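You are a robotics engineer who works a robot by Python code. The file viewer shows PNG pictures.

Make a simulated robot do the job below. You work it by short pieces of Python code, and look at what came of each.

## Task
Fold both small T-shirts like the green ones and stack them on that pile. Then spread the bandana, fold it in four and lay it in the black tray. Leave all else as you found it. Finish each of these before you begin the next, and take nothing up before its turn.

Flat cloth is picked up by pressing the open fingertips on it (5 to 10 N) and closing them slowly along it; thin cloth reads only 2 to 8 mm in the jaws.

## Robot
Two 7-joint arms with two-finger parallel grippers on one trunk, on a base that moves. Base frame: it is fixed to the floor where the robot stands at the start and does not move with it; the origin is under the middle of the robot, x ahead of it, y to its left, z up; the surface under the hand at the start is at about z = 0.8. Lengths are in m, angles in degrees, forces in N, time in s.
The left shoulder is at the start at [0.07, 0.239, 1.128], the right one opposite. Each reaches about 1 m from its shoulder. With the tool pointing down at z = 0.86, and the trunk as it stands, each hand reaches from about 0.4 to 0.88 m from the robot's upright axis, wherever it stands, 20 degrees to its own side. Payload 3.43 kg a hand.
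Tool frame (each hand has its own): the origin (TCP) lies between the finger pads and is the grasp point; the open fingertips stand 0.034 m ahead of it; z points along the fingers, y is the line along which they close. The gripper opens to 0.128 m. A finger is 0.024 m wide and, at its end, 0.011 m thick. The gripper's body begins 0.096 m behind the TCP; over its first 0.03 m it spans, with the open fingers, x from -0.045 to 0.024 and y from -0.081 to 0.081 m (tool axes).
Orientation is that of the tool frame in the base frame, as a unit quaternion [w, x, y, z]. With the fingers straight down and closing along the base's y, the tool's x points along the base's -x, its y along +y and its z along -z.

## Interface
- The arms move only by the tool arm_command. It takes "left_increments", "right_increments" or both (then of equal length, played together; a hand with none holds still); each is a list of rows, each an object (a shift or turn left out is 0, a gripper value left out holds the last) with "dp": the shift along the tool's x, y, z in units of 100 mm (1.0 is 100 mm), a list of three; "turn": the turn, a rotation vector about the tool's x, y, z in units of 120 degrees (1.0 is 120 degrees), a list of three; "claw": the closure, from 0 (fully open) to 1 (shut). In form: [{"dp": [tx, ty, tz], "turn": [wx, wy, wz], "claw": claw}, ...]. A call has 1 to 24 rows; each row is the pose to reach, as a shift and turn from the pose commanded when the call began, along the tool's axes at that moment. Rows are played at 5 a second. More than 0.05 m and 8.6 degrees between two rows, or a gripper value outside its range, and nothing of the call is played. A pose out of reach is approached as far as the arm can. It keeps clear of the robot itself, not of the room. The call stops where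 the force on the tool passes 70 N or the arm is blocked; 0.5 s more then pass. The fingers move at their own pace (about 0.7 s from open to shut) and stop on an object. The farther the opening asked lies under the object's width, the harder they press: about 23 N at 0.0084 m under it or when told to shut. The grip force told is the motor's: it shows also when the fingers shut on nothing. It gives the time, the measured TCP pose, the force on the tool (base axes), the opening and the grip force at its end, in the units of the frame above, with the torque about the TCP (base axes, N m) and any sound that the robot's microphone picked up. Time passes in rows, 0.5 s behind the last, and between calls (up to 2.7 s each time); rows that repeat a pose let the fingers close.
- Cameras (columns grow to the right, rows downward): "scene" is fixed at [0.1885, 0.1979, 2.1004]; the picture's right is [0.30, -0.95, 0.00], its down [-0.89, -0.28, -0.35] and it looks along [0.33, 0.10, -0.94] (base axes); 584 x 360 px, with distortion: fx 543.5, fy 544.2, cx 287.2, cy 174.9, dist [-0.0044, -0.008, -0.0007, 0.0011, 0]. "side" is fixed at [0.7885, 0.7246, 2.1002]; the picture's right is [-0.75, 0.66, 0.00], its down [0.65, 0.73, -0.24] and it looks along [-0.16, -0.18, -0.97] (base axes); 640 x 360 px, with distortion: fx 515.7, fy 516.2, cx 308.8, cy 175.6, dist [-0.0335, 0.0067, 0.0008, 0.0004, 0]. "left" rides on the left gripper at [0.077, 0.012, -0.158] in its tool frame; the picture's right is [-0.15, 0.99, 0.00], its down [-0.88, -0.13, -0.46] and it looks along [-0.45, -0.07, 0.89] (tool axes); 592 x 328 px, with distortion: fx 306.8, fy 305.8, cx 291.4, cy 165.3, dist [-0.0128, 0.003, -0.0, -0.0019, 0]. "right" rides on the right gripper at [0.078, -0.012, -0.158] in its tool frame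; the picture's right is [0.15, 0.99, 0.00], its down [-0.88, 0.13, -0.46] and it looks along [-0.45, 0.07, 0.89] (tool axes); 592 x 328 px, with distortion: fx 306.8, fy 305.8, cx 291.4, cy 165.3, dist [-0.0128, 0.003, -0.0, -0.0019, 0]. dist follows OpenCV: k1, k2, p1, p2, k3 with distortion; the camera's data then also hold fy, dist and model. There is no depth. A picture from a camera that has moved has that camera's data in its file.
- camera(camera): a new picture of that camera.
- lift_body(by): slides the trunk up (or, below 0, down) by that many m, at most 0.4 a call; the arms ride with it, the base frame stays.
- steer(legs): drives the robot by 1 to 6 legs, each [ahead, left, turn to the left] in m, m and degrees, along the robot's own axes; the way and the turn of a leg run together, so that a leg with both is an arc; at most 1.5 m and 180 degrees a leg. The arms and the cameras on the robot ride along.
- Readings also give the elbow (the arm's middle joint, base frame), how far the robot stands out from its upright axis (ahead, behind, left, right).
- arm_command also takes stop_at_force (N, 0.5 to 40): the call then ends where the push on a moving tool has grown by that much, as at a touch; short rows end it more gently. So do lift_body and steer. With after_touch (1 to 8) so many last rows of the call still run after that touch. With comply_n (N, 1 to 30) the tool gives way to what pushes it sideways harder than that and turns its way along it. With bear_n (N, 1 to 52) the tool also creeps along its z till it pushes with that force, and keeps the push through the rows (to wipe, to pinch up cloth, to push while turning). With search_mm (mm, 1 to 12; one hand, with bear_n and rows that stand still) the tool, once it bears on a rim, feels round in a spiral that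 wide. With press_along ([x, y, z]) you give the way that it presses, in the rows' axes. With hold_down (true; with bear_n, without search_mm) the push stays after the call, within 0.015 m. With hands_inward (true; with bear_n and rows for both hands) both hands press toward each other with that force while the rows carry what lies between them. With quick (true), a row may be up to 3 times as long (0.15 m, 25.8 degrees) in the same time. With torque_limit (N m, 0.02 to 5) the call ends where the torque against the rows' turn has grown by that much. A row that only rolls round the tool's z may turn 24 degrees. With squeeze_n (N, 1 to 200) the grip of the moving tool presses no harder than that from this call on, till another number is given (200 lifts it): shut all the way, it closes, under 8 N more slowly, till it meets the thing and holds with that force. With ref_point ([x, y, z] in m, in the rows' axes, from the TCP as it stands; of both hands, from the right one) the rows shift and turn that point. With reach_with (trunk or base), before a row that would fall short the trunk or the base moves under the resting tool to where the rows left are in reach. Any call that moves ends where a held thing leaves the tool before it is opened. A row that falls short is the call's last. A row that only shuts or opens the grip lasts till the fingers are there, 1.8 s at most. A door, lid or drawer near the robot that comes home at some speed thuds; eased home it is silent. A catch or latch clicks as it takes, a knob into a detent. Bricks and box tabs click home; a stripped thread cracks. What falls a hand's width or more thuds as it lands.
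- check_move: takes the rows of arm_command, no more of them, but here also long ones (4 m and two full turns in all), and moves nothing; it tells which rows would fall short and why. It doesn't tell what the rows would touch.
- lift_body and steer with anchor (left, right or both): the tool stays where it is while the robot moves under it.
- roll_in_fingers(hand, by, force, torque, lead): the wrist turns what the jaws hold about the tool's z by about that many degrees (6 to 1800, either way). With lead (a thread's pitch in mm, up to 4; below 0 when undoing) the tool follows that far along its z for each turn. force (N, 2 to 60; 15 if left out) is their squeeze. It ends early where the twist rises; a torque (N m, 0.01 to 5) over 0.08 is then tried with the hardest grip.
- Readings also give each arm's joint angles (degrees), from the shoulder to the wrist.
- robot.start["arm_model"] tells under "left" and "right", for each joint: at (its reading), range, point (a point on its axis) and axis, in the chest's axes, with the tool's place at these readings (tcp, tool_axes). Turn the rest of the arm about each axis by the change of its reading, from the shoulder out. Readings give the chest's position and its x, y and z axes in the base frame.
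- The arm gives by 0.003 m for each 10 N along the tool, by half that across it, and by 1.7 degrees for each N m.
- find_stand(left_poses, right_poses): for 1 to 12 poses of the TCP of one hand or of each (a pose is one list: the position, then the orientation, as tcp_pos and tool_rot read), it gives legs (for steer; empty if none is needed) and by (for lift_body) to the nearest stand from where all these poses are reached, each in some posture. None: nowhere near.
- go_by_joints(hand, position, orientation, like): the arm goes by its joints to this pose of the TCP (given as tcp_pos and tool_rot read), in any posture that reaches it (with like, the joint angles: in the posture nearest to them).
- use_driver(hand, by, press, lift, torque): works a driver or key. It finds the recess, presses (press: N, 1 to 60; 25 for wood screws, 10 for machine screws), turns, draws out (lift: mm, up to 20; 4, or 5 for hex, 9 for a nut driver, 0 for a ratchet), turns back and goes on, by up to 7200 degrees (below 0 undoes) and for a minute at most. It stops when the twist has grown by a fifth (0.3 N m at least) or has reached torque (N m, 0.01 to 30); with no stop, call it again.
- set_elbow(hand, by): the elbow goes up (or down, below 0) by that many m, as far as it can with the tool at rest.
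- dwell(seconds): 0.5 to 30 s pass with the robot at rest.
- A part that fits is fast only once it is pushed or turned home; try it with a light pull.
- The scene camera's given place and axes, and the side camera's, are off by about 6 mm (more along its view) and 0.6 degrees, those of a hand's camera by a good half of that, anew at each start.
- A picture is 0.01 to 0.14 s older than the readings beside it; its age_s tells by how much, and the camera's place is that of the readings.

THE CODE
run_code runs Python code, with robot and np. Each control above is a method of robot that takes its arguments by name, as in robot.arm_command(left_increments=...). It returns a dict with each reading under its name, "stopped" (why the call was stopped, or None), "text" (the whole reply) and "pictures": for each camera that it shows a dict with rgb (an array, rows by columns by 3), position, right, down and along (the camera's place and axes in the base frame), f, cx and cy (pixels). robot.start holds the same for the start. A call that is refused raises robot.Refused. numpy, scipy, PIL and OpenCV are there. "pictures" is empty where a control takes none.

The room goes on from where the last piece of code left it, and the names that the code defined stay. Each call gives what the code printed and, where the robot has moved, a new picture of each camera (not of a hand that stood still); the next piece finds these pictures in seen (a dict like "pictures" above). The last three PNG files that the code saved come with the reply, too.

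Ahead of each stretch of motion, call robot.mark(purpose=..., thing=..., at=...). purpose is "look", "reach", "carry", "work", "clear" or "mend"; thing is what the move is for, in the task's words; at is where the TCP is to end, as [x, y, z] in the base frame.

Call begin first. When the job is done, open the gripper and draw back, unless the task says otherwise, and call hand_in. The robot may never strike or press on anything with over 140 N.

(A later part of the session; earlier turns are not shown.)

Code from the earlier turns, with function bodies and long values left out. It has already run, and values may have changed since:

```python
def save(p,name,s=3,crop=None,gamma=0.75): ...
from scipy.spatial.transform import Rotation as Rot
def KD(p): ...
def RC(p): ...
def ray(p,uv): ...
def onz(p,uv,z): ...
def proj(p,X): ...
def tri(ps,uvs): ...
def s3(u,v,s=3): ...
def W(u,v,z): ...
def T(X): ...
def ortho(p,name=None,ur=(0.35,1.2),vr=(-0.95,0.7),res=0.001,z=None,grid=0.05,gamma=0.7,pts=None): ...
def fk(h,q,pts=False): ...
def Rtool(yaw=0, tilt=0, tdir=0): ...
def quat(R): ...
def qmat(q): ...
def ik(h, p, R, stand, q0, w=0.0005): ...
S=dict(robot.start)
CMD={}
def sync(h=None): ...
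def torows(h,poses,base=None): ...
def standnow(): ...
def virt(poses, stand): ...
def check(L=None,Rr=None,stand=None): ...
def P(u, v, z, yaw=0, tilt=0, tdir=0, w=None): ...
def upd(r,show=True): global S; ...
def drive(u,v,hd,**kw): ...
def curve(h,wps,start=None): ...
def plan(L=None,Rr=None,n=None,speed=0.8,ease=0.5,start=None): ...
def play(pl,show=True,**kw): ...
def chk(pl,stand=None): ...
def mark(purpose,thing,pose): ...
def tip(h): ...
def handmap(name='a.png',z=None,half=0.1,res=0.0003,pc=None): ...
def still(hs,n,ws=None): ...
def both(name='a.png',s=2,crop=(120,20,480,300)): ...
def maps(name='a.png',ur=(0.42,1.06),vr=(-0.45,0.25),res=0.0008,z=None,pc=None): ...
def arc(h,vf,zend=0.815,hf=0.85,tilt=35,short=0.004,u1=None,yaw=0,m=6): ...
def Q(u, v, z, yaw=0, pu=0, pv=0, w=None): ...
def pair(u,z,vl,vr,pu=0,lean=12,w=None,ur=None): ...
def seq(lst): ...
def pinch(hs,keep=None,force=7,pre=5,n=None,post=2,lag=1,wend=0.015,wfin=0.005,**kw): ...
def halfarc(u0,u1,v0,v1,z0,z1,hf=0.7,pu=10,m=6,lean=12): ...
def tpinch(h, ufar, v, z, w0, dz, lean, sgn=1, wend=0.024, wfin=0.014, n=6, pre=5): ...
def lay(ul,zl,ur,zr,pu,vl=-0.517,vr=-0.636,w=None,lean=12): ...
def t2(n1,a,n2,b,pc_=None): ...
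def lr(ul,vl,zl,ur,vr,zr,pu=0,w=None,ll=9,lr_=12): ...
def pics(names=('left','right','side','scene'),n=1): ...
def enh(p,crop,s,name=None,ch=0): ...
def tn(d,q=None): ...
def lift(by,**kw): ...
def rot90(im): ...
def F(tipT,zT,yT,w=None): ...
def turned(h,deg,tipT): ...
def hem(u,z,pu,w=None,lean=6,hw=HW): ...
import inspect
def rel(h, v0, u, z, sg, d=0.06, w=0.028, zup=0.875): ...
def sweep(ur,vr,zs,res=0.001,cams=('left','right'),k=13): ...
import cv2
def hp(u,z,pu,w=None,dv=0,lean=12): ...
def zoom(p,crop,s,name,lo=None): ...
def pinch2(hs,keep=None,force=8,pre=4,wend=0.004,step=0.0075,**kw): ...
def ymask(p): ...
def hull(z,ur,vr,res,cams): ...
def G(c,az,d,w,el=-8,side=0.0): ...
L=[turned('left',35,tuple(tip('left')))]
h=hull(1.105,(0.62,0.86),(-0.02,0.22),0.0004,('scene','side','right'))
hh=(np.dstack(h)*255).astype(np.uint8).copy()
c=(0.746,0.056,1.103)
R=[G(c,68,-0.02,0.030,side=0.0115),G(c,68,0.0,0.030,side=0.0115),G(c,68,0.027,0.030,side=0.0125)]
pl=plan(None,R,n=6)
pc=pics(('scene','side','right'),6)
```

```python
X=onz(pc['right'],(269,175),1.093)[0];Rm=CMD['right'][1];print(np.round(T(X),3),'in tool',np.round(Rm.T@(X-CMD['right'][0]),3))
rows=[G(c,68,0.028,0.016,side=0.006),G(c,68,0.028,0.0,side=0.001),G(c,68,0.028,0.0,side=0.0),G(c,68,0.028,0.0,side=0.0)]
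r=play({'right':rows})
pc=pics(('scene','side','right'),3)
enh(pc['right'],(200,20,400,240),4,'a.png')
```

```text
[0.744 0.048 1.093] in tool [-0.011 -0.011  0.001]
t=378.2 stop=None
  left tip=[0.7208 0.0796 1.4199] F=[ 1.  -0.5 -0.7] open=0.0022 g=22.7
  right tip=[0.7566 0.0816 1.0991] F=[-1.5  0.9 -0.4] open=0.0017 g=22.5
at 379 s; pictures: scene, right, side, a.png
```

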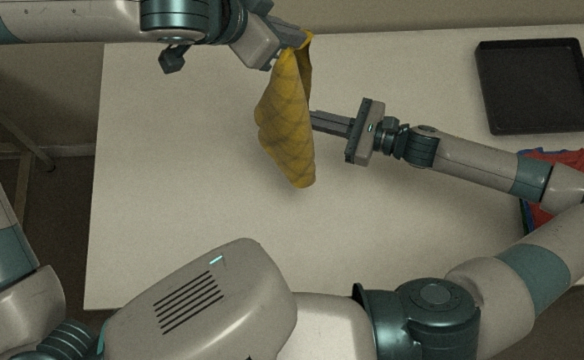

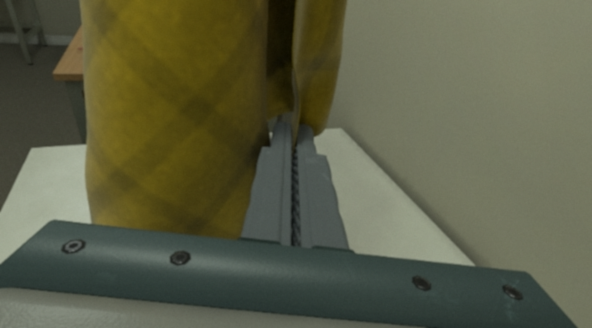

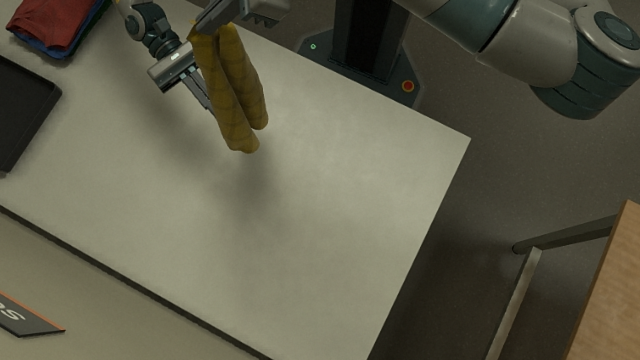

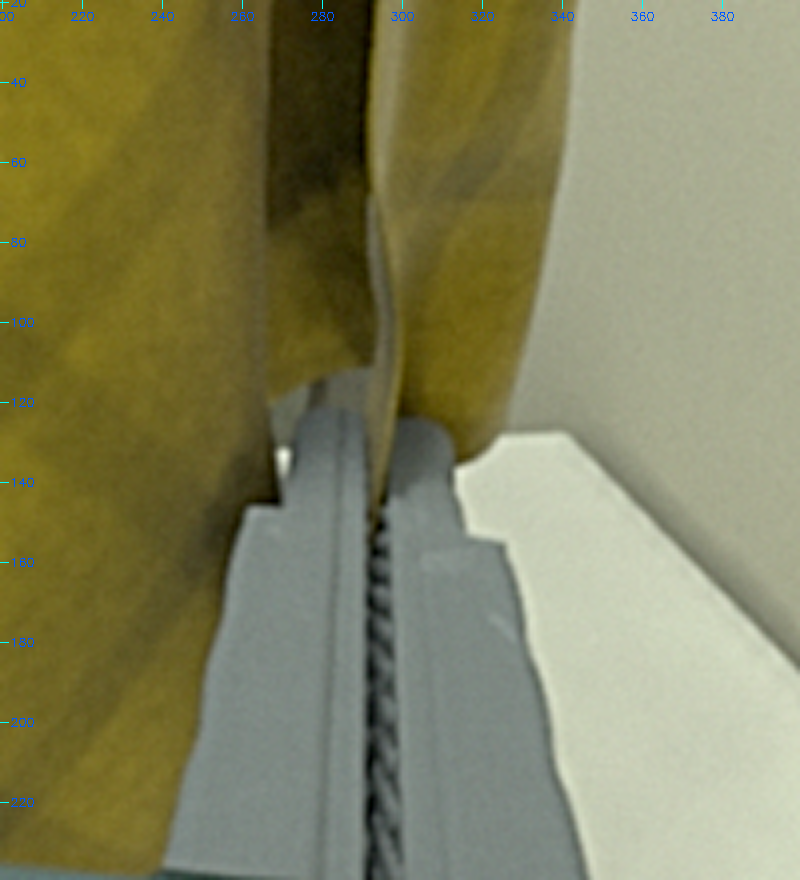

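```python
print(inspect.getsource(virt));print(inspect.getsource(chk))
print(S['left_joint angles'],S['right_joint angles'])
st=(0.04,0.10,0)
VCB=0.10
def lrp(u,z,hw=0.154,pul=0,pur=0,yl=-180,dz=0.0,ul=None,w=None,vc=None):
    vc=VCB if vc is None else vc
    return Q(u if ul is None else ul,vc+hw-0.008,z+dz,yl,pul,0,w),Q(u,vc-hw-0.008,z,-90,pur,0,w)
for nm,pp in [('spread',lrp(0.86,1.22,pul=25,pur=25,yl=-165)),('mid',lrp(0.62,1.0,pul=10,pur=30)),('end',lrp(0.425,0.81,pul=0,pur=45))]:
    print(nm,check([pp[0]],[pp[1]],st))
```

```text
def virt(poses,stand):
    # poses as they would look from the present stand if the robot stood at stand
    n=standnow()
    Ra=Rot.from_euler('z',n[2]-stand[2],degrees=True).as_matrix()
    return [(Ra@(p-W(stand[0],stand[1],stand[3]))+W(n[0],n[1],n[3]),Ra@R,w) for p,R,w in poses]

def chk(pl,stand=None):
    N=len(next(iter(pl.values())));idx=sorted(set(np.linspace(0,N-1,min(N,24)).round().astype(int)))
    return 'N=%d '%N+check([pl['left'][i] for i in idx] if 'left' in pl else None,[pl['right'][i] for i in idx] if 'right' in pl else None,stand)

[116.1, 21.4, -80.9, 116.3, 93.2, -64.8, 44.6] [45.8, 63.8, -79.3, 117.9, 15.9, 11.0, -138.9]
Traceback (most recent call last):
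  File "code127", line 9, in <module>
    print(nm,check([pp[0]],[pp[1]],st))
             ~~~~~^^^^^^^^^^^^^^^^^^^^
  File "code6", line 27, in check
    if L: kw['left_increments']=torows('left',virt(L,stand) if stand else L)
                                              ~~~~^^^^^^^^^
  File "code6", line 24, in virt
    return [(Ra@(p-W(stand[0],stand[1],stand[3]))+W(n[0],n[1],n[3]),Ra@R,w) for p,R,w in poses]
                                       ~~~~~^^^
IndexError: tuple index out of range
at 379 s; pictures: none, as the robot has not moved
```

```python
st=(0.04,0.10,0,standnow()[3]);print(standnow())
def unvirt(pose,stand):
    n=standnow();Ra=Rot.from_euler('z',stand[2]-n[2],degrees=True).as_matrix()
    return (Ra@(pose[0]-W(n[0],n[1],n[3]))+W(stand[0],stand[1],stand[3]),Ra@pose[1],pose[2])
s0={h:unvirt(CMD[h],st) for h in CMD}
for h in s0: print(h,np.round(T(s0[h][0]+0.034*s0[h][1][:,2]),3))
def spreadpath():
    L=[Q(0.64,0.085,1.395,-95,10,-25),Q(0.74,0.17,1.33,-130,18,-12),lrp(0.86,1.225,pul=22,pur=25,yl=-165)[0]]
    R=[Q(0.655,-0.045,1.125,-100,8,62),Q(0.745,-0.07,1.165,-95,16,32),lrp(0.86,1.225,pul=22,pur=25,yl=-165)[1]]
    return L,R
def laypath():
    return seq([lrp(0.80,1.175,pul=20,pur=27,yl=-168),lrp(0.62,1.0,pul=10,pur=33,yl=-175),lrp(0.48,0.86,pul=3,pur=42),lrp(0.425,0.81,pul=0,pur=45)])
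L,R=spreadpath();L2,R2=laypath()
print(check(L+L2,R+R2,st))
pl=plan(L,R,start=s0)
print([round(float(np.linalg.norm((a[0]+0.034*a[1][:,2])-(b[0]+0.034*b[1][:,2]))),3) for a,b in zip(pl['left'],pl['right'])])
```

```text
(np.float64(0.20143524638885435), np.float64(0.16378797731293201), np.float64(3.8000000000000007), 1.3975)
left [ 0.553 -0.019  1.42 ]
right [ 0.588 -0.019  1.099]
right hand would fall short: row 6, 7 (row 6: joint 3, 5 at its end (1 is at the shoulder); short by 0.099 m and 5.0 degrees; another posture of the arm reaches the last pose; with reach_with the robot looks for a place from which the rows are in reach)
[0.322, 0.319, 0.315, 0.31, 0.306, 0.302, 0.3, 0.298, 0.296, 0.293, 0.292, 0.291, 0.292, 0.293, 0.294, 0.297, 0.301, 0.306, 0.308]
at 379 s; pictures: scene, side
```

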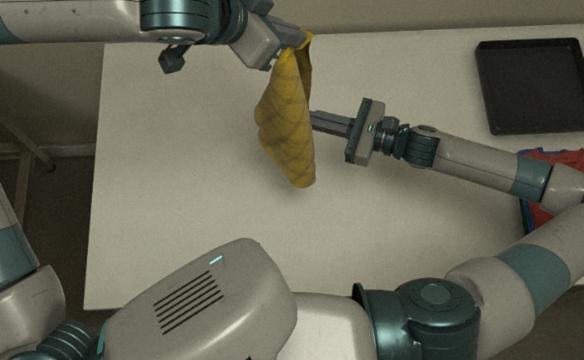

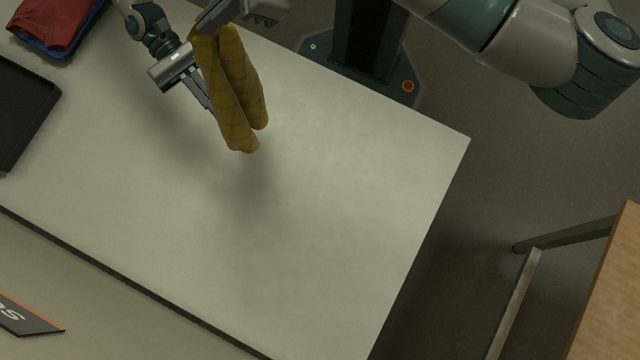

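```python
import itertools
def short(s): return 'ok' if 'every row' in s else s[:150].replace('\n',' | ')
for su in (0.04,-0.02):
  for pu,lean in [(30,0),(45,0),(30,20),(40,20),(45,30)]:
    st=(su,0.10,0,1.3975)
    L,R=spreadpath()
    R2=[Q(0.62,-0.062,1.0,-90,min(pu,30),lean*0.6),Q(0.48,-0.062,0.86,-90,pu,lean),Q(0.425,-0.062,0.81,-90,pu,lean),Q(0.60,-0.062,0.95,-90,pu*0.5,lean),Q(0.765,-0.062,0.815,-90,0,lean)]
    L2=[Q(0.62,0.246,1.0,-175,10,0),Q(0.425,0.246,0.81,-180,0,0),Q(0.41,0.28,0.84,-90,pu,-lean),Q(0.425,0.28,0.805,-90,pu,-lean),Q(0.60,0.28,0.95,-90,pu*0.5,-lean),Q(0.765,0.28,0.815,-90,0,-lean)]
    print(su,pu,lean,'R:',short(check(None,R+R2,st)),'\n      L:',short(check(L+L2,None,st)))
```

```text
0.04 30 0 R: right hand would fall short: row 5, 6 (row 5: joint 3, 5 at its end (1 is at the shoulder); short by 0.012 m and 1.0 degrees; another posture of the a 
      L: ok
0.04 45 0 R: right hand would fall short: row 5, 6, 7 (row 5: joint 3, 5 at its end (1 is at the shoulder); short by 0.102 m and 9.0 degrees; another posture of th 
      L: ok
0.04 30 20 R: ok 
      L: ok
0.04 40 20 R: ok 
      L: ok
0.04 45 30 R: ok 
      L: ok
-0.02 30 0 R: right hand would fall short: row 6, 8 (row 6: joint 3, 5 at its end (1 is at the shoulder); short by 0.039 m and 1.0 degrees; the last pose is in reac 
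      L: left hand would fall short: row 9 (row 9: the arm is stretched; short by 0.01 m and 1.0 degrees; the last pose is in reach with the trunk moved by -0.
-0.02 45 0 R: right hand would fall short: row 5, 6, 7, 8 (row 5: joint 3, 5 at its end (1 is at the shoulder); short by 0.082 m and 6.0 degrees; the last pose is i 
      L: left hand would fall short: row 9 (row 9: the arm is stretched; short by 0.009 m and 1.0 degrees; the last pose is in reach with the trunk moved by -0
-0.02 30 20 R: right hand would fall short: row 8 (row 8: the arm is stretched; short by 0.014 m and 1.0 degrees; the last pose is in reach with the trunk moved by - 
      L: left hand would fall short: row 9 (row 9: the arm is stretched; short by 0.015 m and 1.0 degrees; the last pose is in reach with the trunk moved by -0
-0.02 40 20 R: right hand would fall short: row 8 (row 8: the arm is stretched; short by 0.013 m and 1.0 degrees; the last pose is in reach with the trunk moved by - 
      L: left hand would fall short: row 9 (row 9: the arm is stretched; short by 0.014 m and 1.0 degrees; the last pose is in reach with the trunk moved by -0
-0.02 45 30 R: right hand would fall short: row 8 (row 8: the arm is stretched; short by 0.021 m and 2.0 degrees; the last pose is in reach with the trunk moved by - 
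      L: left hand would fall short: row 9 (row 9: the arm is stretched; short by 0.022 m and 2.0 degrees; the last pose is in reach with the trunk moved by -0
at 379 s; pictures: scene, side
```

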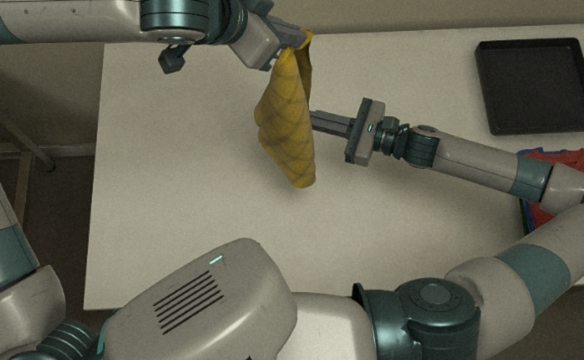

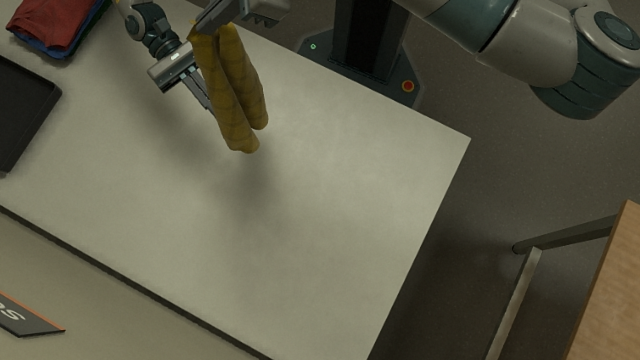

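```python
st=(0.04,0.10,0,1.3975)
L,R=spreadpath()
print(short(check(None,R+[Q(0.62,-0.062,1.0,-90,22,2),Q(0.425,-0.062,0.81,-90,20,5),Q(0.41,-0.07,0.83,-90,40,20)],st)))
mark('work','bandana: spread',R[-1])
drive(0.04,0.10,0)
pl=plan(L,R,speed=0.7);print(chk(pl))
d=[round(float(np.linalg.norm((a[0]+0.034*a[1][:,2])-(b[0]+0.034*b[1][:,2]))),3) for a,b in zip(pl['left'],pl['right'])];print(d)
if 'every row' in chk(pl) and max(d)<0.326: r=play(pl)
pc=pics(('scene','side','left','right'),4)
enh(pc['scene'],(170,10,400,200),5,'b.png')
```

```text
right hand would fall short: row 5, 6 (row 5: joint 5 at its end (1 is at the shoulder); short by 0.013 m and 0.0 degrees; another posture of the arm 
t=381.2 stop=None
  left tip=[ 0.5551 -0.0159  1.4189] F=[ 0.8 -1.4 -0.8] open=0.0022 g=23.4
  right tip=[ 0.5908 -0.017   1.0988] F=[-1.8  1.4  0.3] open=0.0017 g=22.4
stand [ 0.039  0.1   -0.1    1.398]
N=22 every row is in reach
[0.321, 0.319, 0.315, 0.311, 0.308, 0.304, 0.302, 0.3, 0.299, 0.297, 0.295, 0.293, 0.291, 0.291, 0.292, 0.293, 0.294, 0.295, 0.298, 0.302, 0.306, 0.308]
t=387.9 stop=None
  left tip=[0.8598 0.2439 1.2254] F=[ 0.3 -0.2 -0.9] open=0.0022 g=22.6
  right tip=[ 0.8585 -0.0625  1.225 ] F=[-1.4  1.2  0.3] open=0.0017 g=22.8
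at 388 s; pictures: scene, right, left, side, b.png
```

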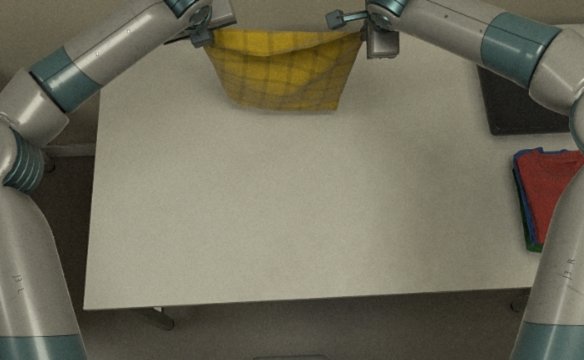

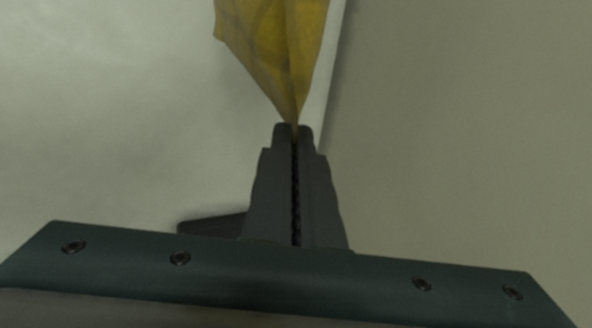

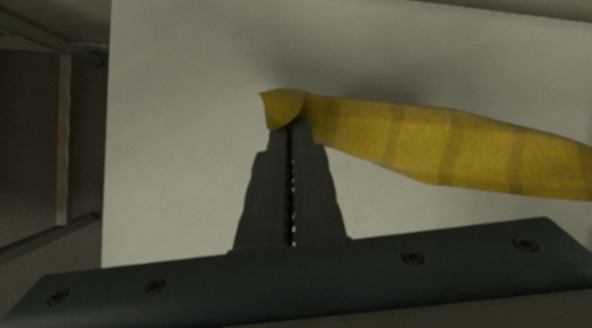

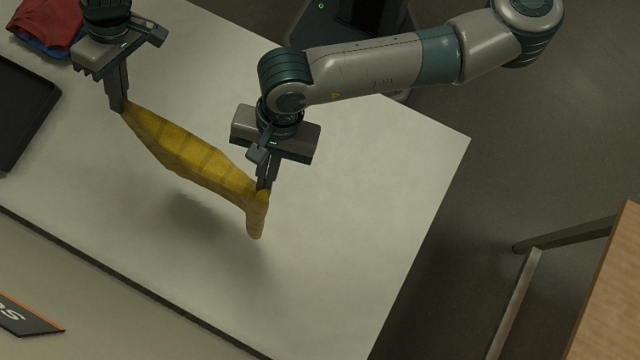

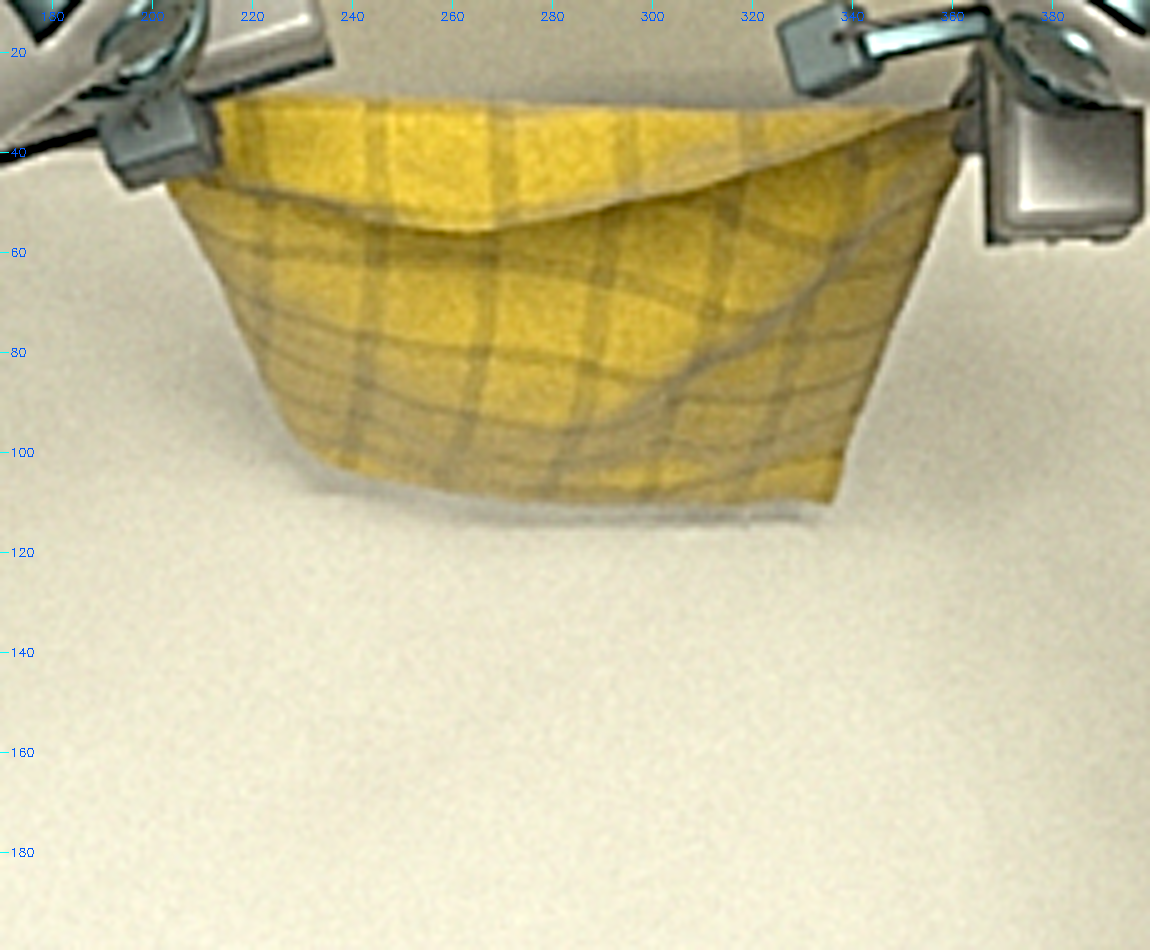

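```python
pc=pics(('scene','side','left','right'),8)
enh(pc['side'],(110,90,290,250),7,'a.png')
enh(pc['left'],(230,60,450,200),6,'b.png')
enh(pc['right'],(190,0,350,160),6,'c.png')
print('R bottom',tn({'right':(215,36),'scene':(336,110)}))
```

```text
R bottom (array([ 0.897 , -0.0425,  0.8206]), [[0.1, -0.8], [0.5, -0.0]])
at 388 s; pictures: a.png, b.png, c.png
```

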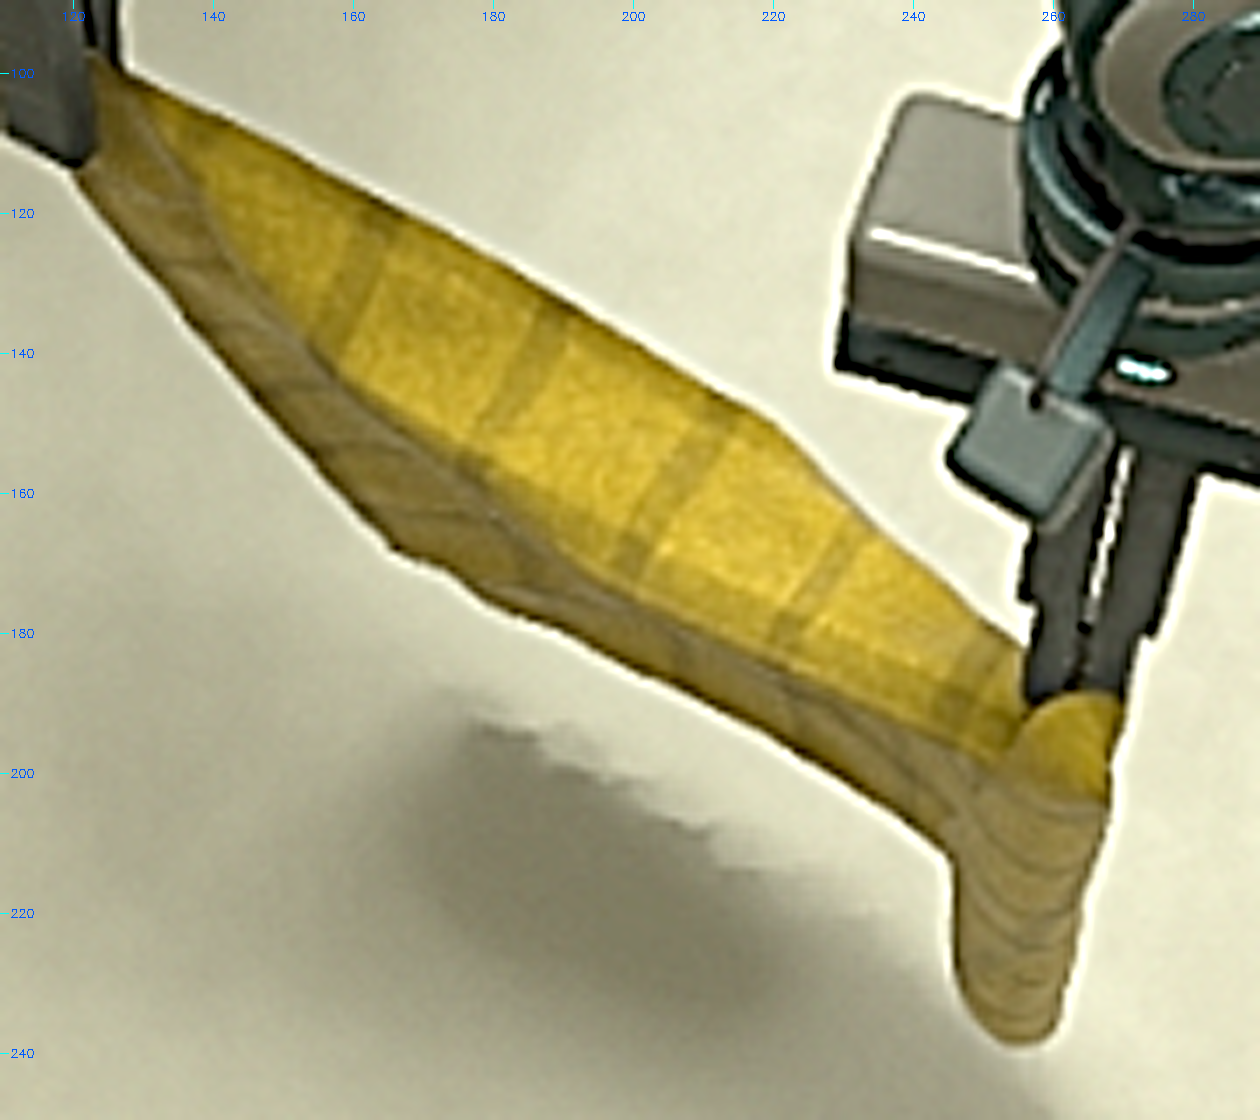

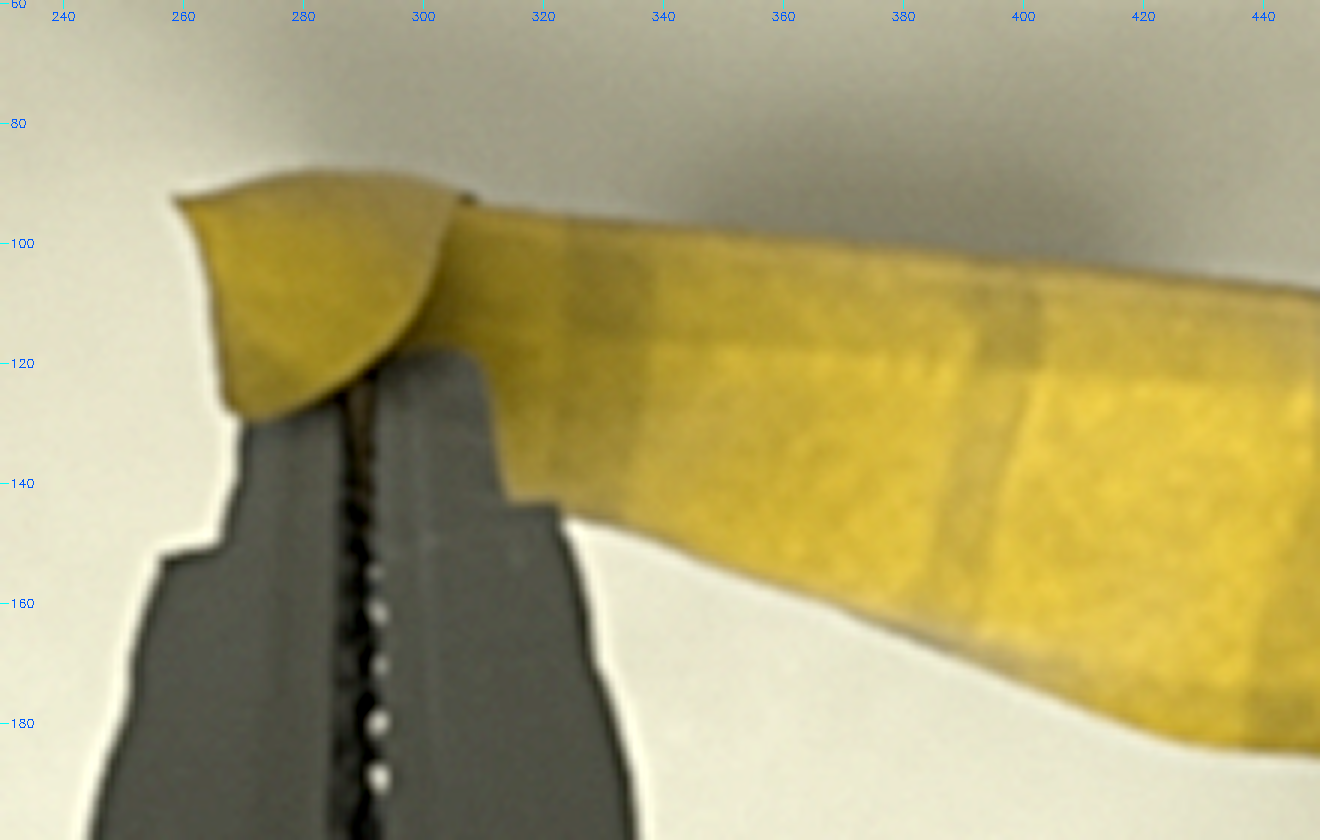

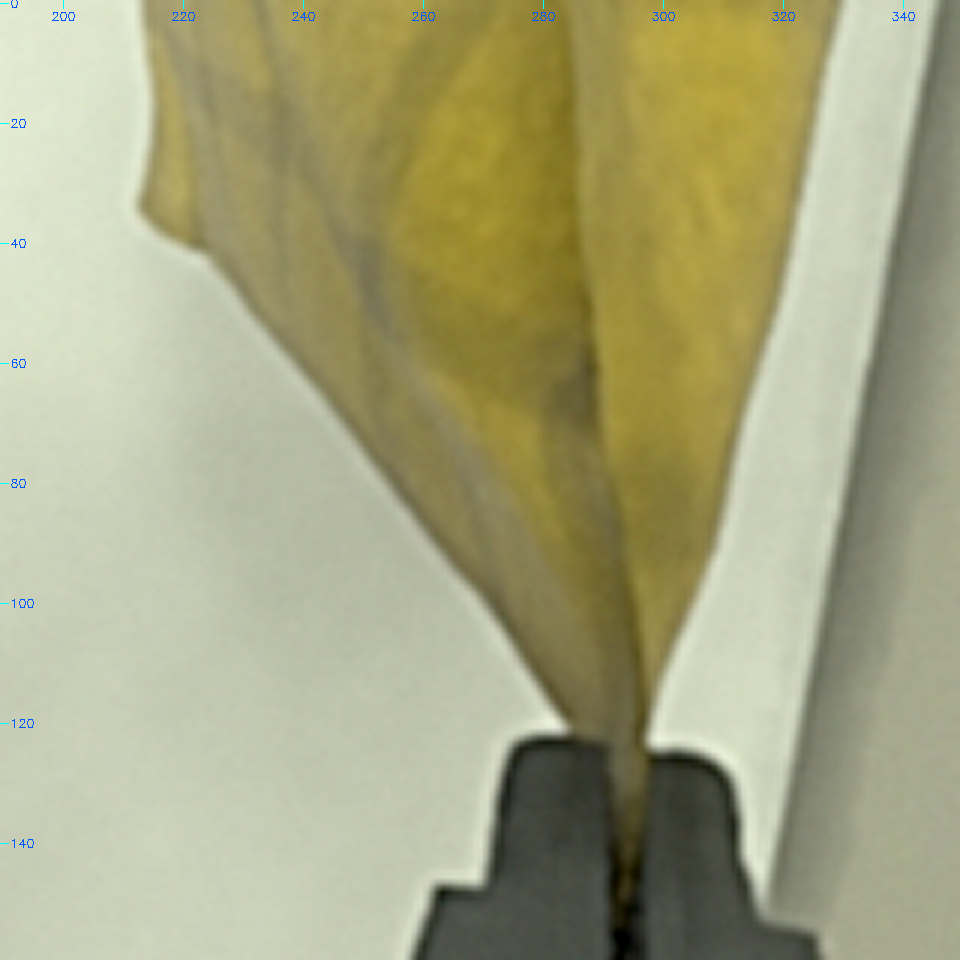

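```python
L=[Q(0.865,0.248,1.215,-125,15,0),Q(0.87,0.25,1.205,-85,10,0)]
R=[Q(0.865,-0.062,1.215,-90,20,1),Q(0.87,-0.062,1.205,-90,15,2)]
pl=plan(L,R,speed=0.7);print(chk(pl))
mark('work','bandana: spread',R[-1])
if 'every row' in chk(pl): r=play(pl)
pc=pics(('scene','side','left','right'),6)
enh(pc['side'],(110,90,310,260),6,'a.png')
enh(pc['left'],(150,0,450,240),4,'b.png')
enh(pc['scene'],(170,10,400,140),5,'c.png')
```

```text
N=15 every row is in reach
t=391.8 stop=None
  left tip=[0.8697 0.2481 1.2052] F=[ 0.4  0.2 -0.9] open=0.0022 g=23.3
  right tip=[ 0.8686 -0.0622  1.2057] F=[-0.5  0.7  0.5] open=0.0017 g=23.0
at 392 s; pictures: scene, right, left, side, a.png, b.png, c.png
```

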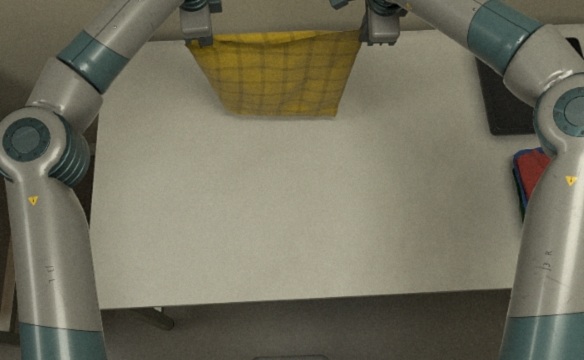

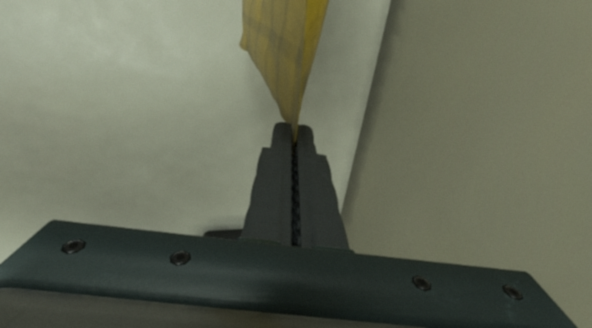

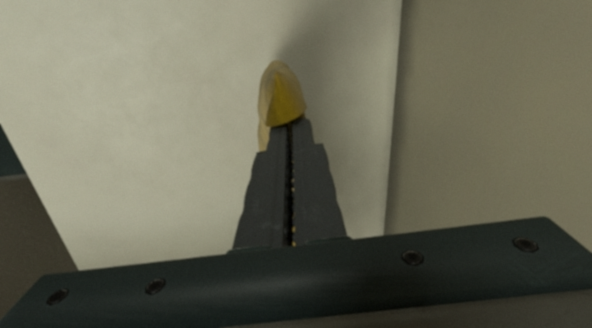

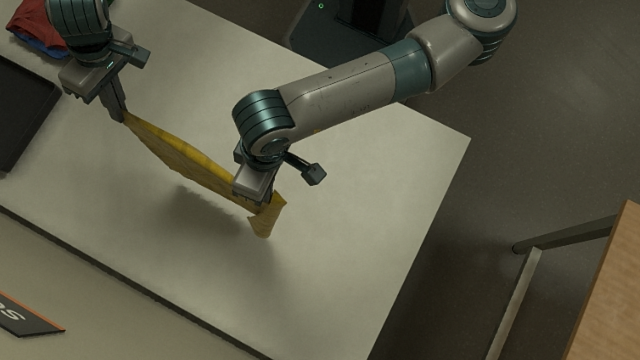

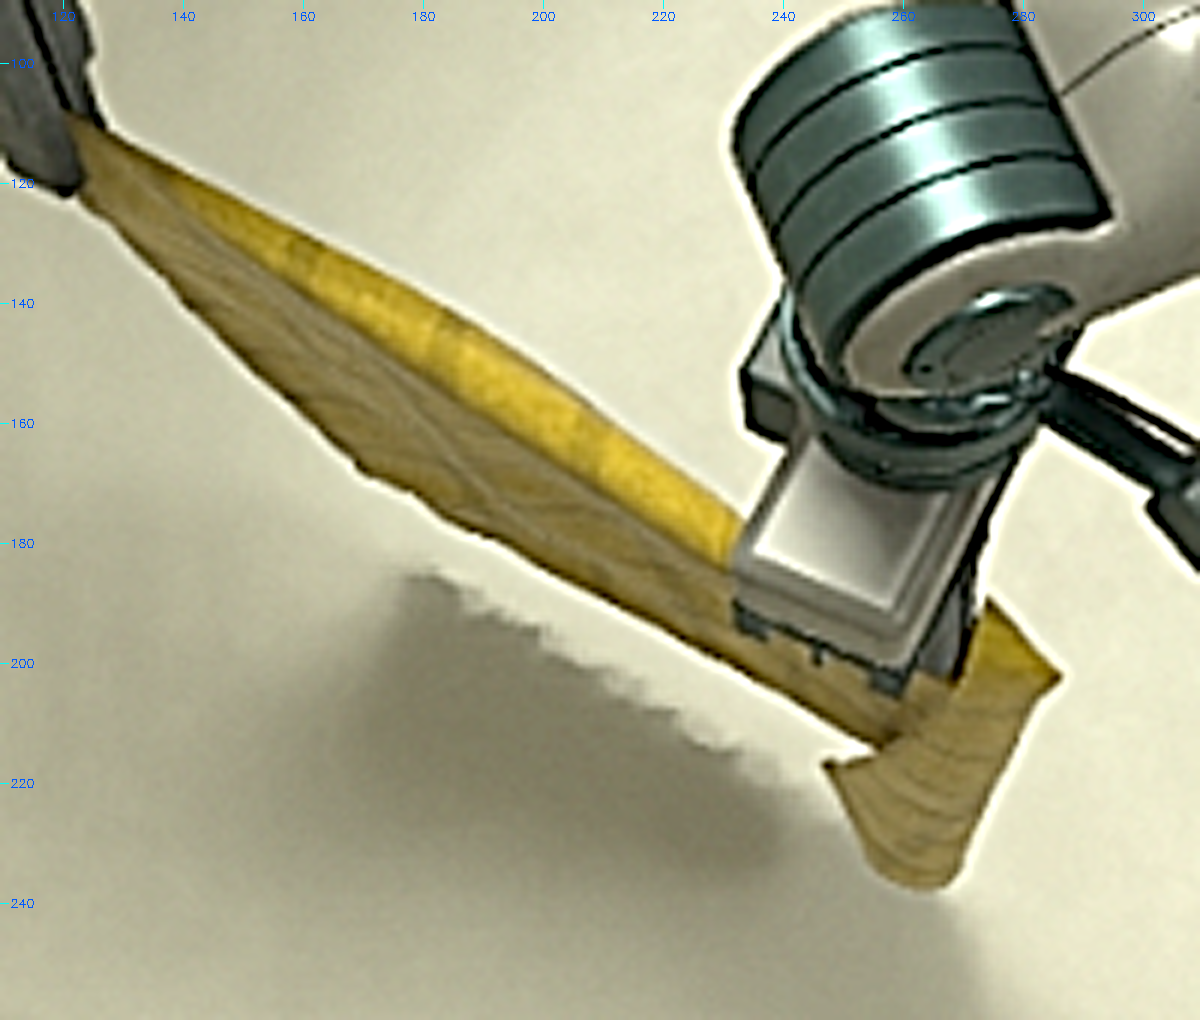

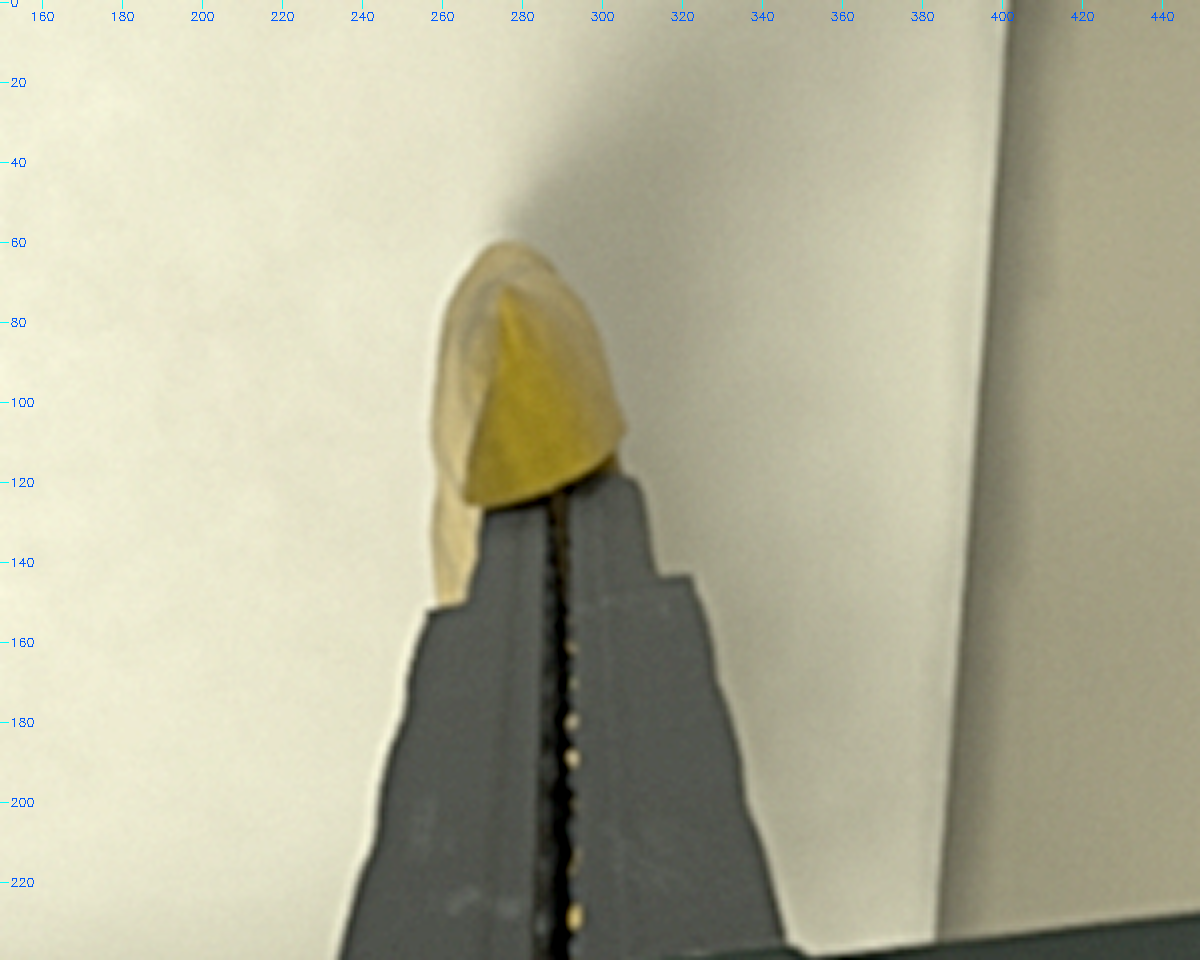

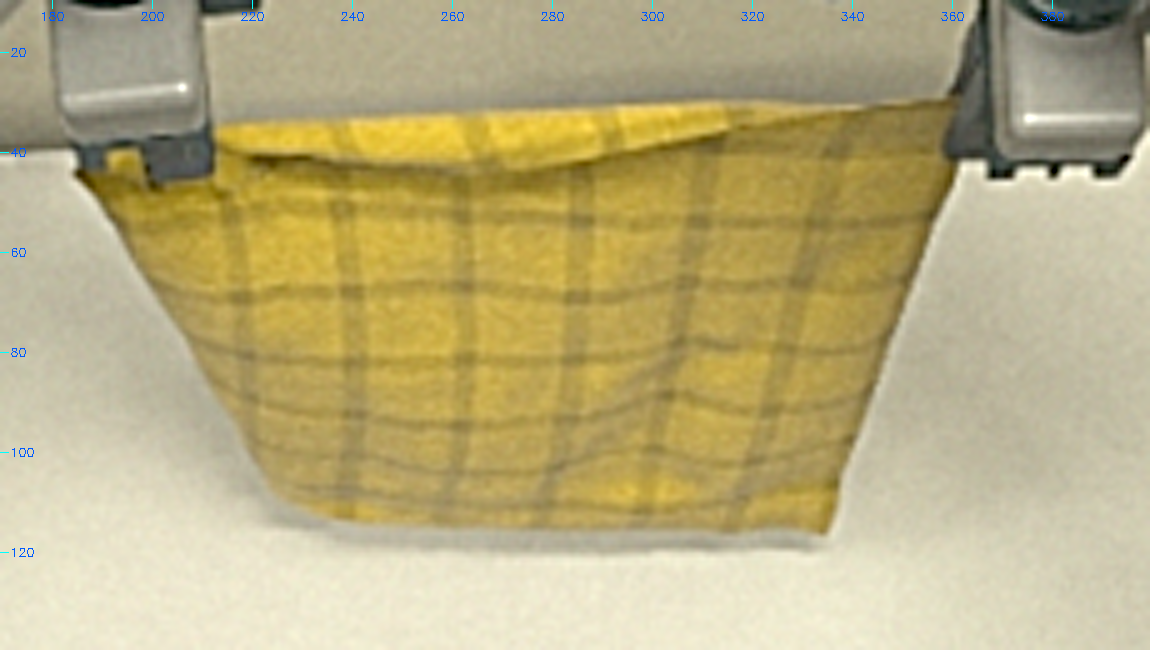

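```python
L=[Q(0.87,0.246,1.205,-35,8,0),Q(0.87,0.241,1.205,20,5,0)]
pl=plan(L,None,speed=0.8);print(chk(pl))
mark('work','bandana: spread',L[-1])
if 'every row' in chk(pl): r=play(pl)
pc=pics(('scene','side','left','right'),6)
enh(pc['side'],(110,90,330,270),5.5,'a.png')
enh(pc['left'],(150,0,450,240),4,'b.png')
enh(pc['scene'],(150,10,400,150),5,'c.png')
```

```text
N=17 every row is in reach
t=397.1 stop=None
  left tip=[0.8697 0.2387 1.2051] F=[ 1.2 -0.3 -1.3] open=0.0022 g=22.7
  right tip=[ 0.8687 -0.0629  1.2052] F=[-0.6  0.7  0. ] open=0.0017 g=22.9
at 398 s; pictures: scene, left, side, a.png, b.png, c.png
```

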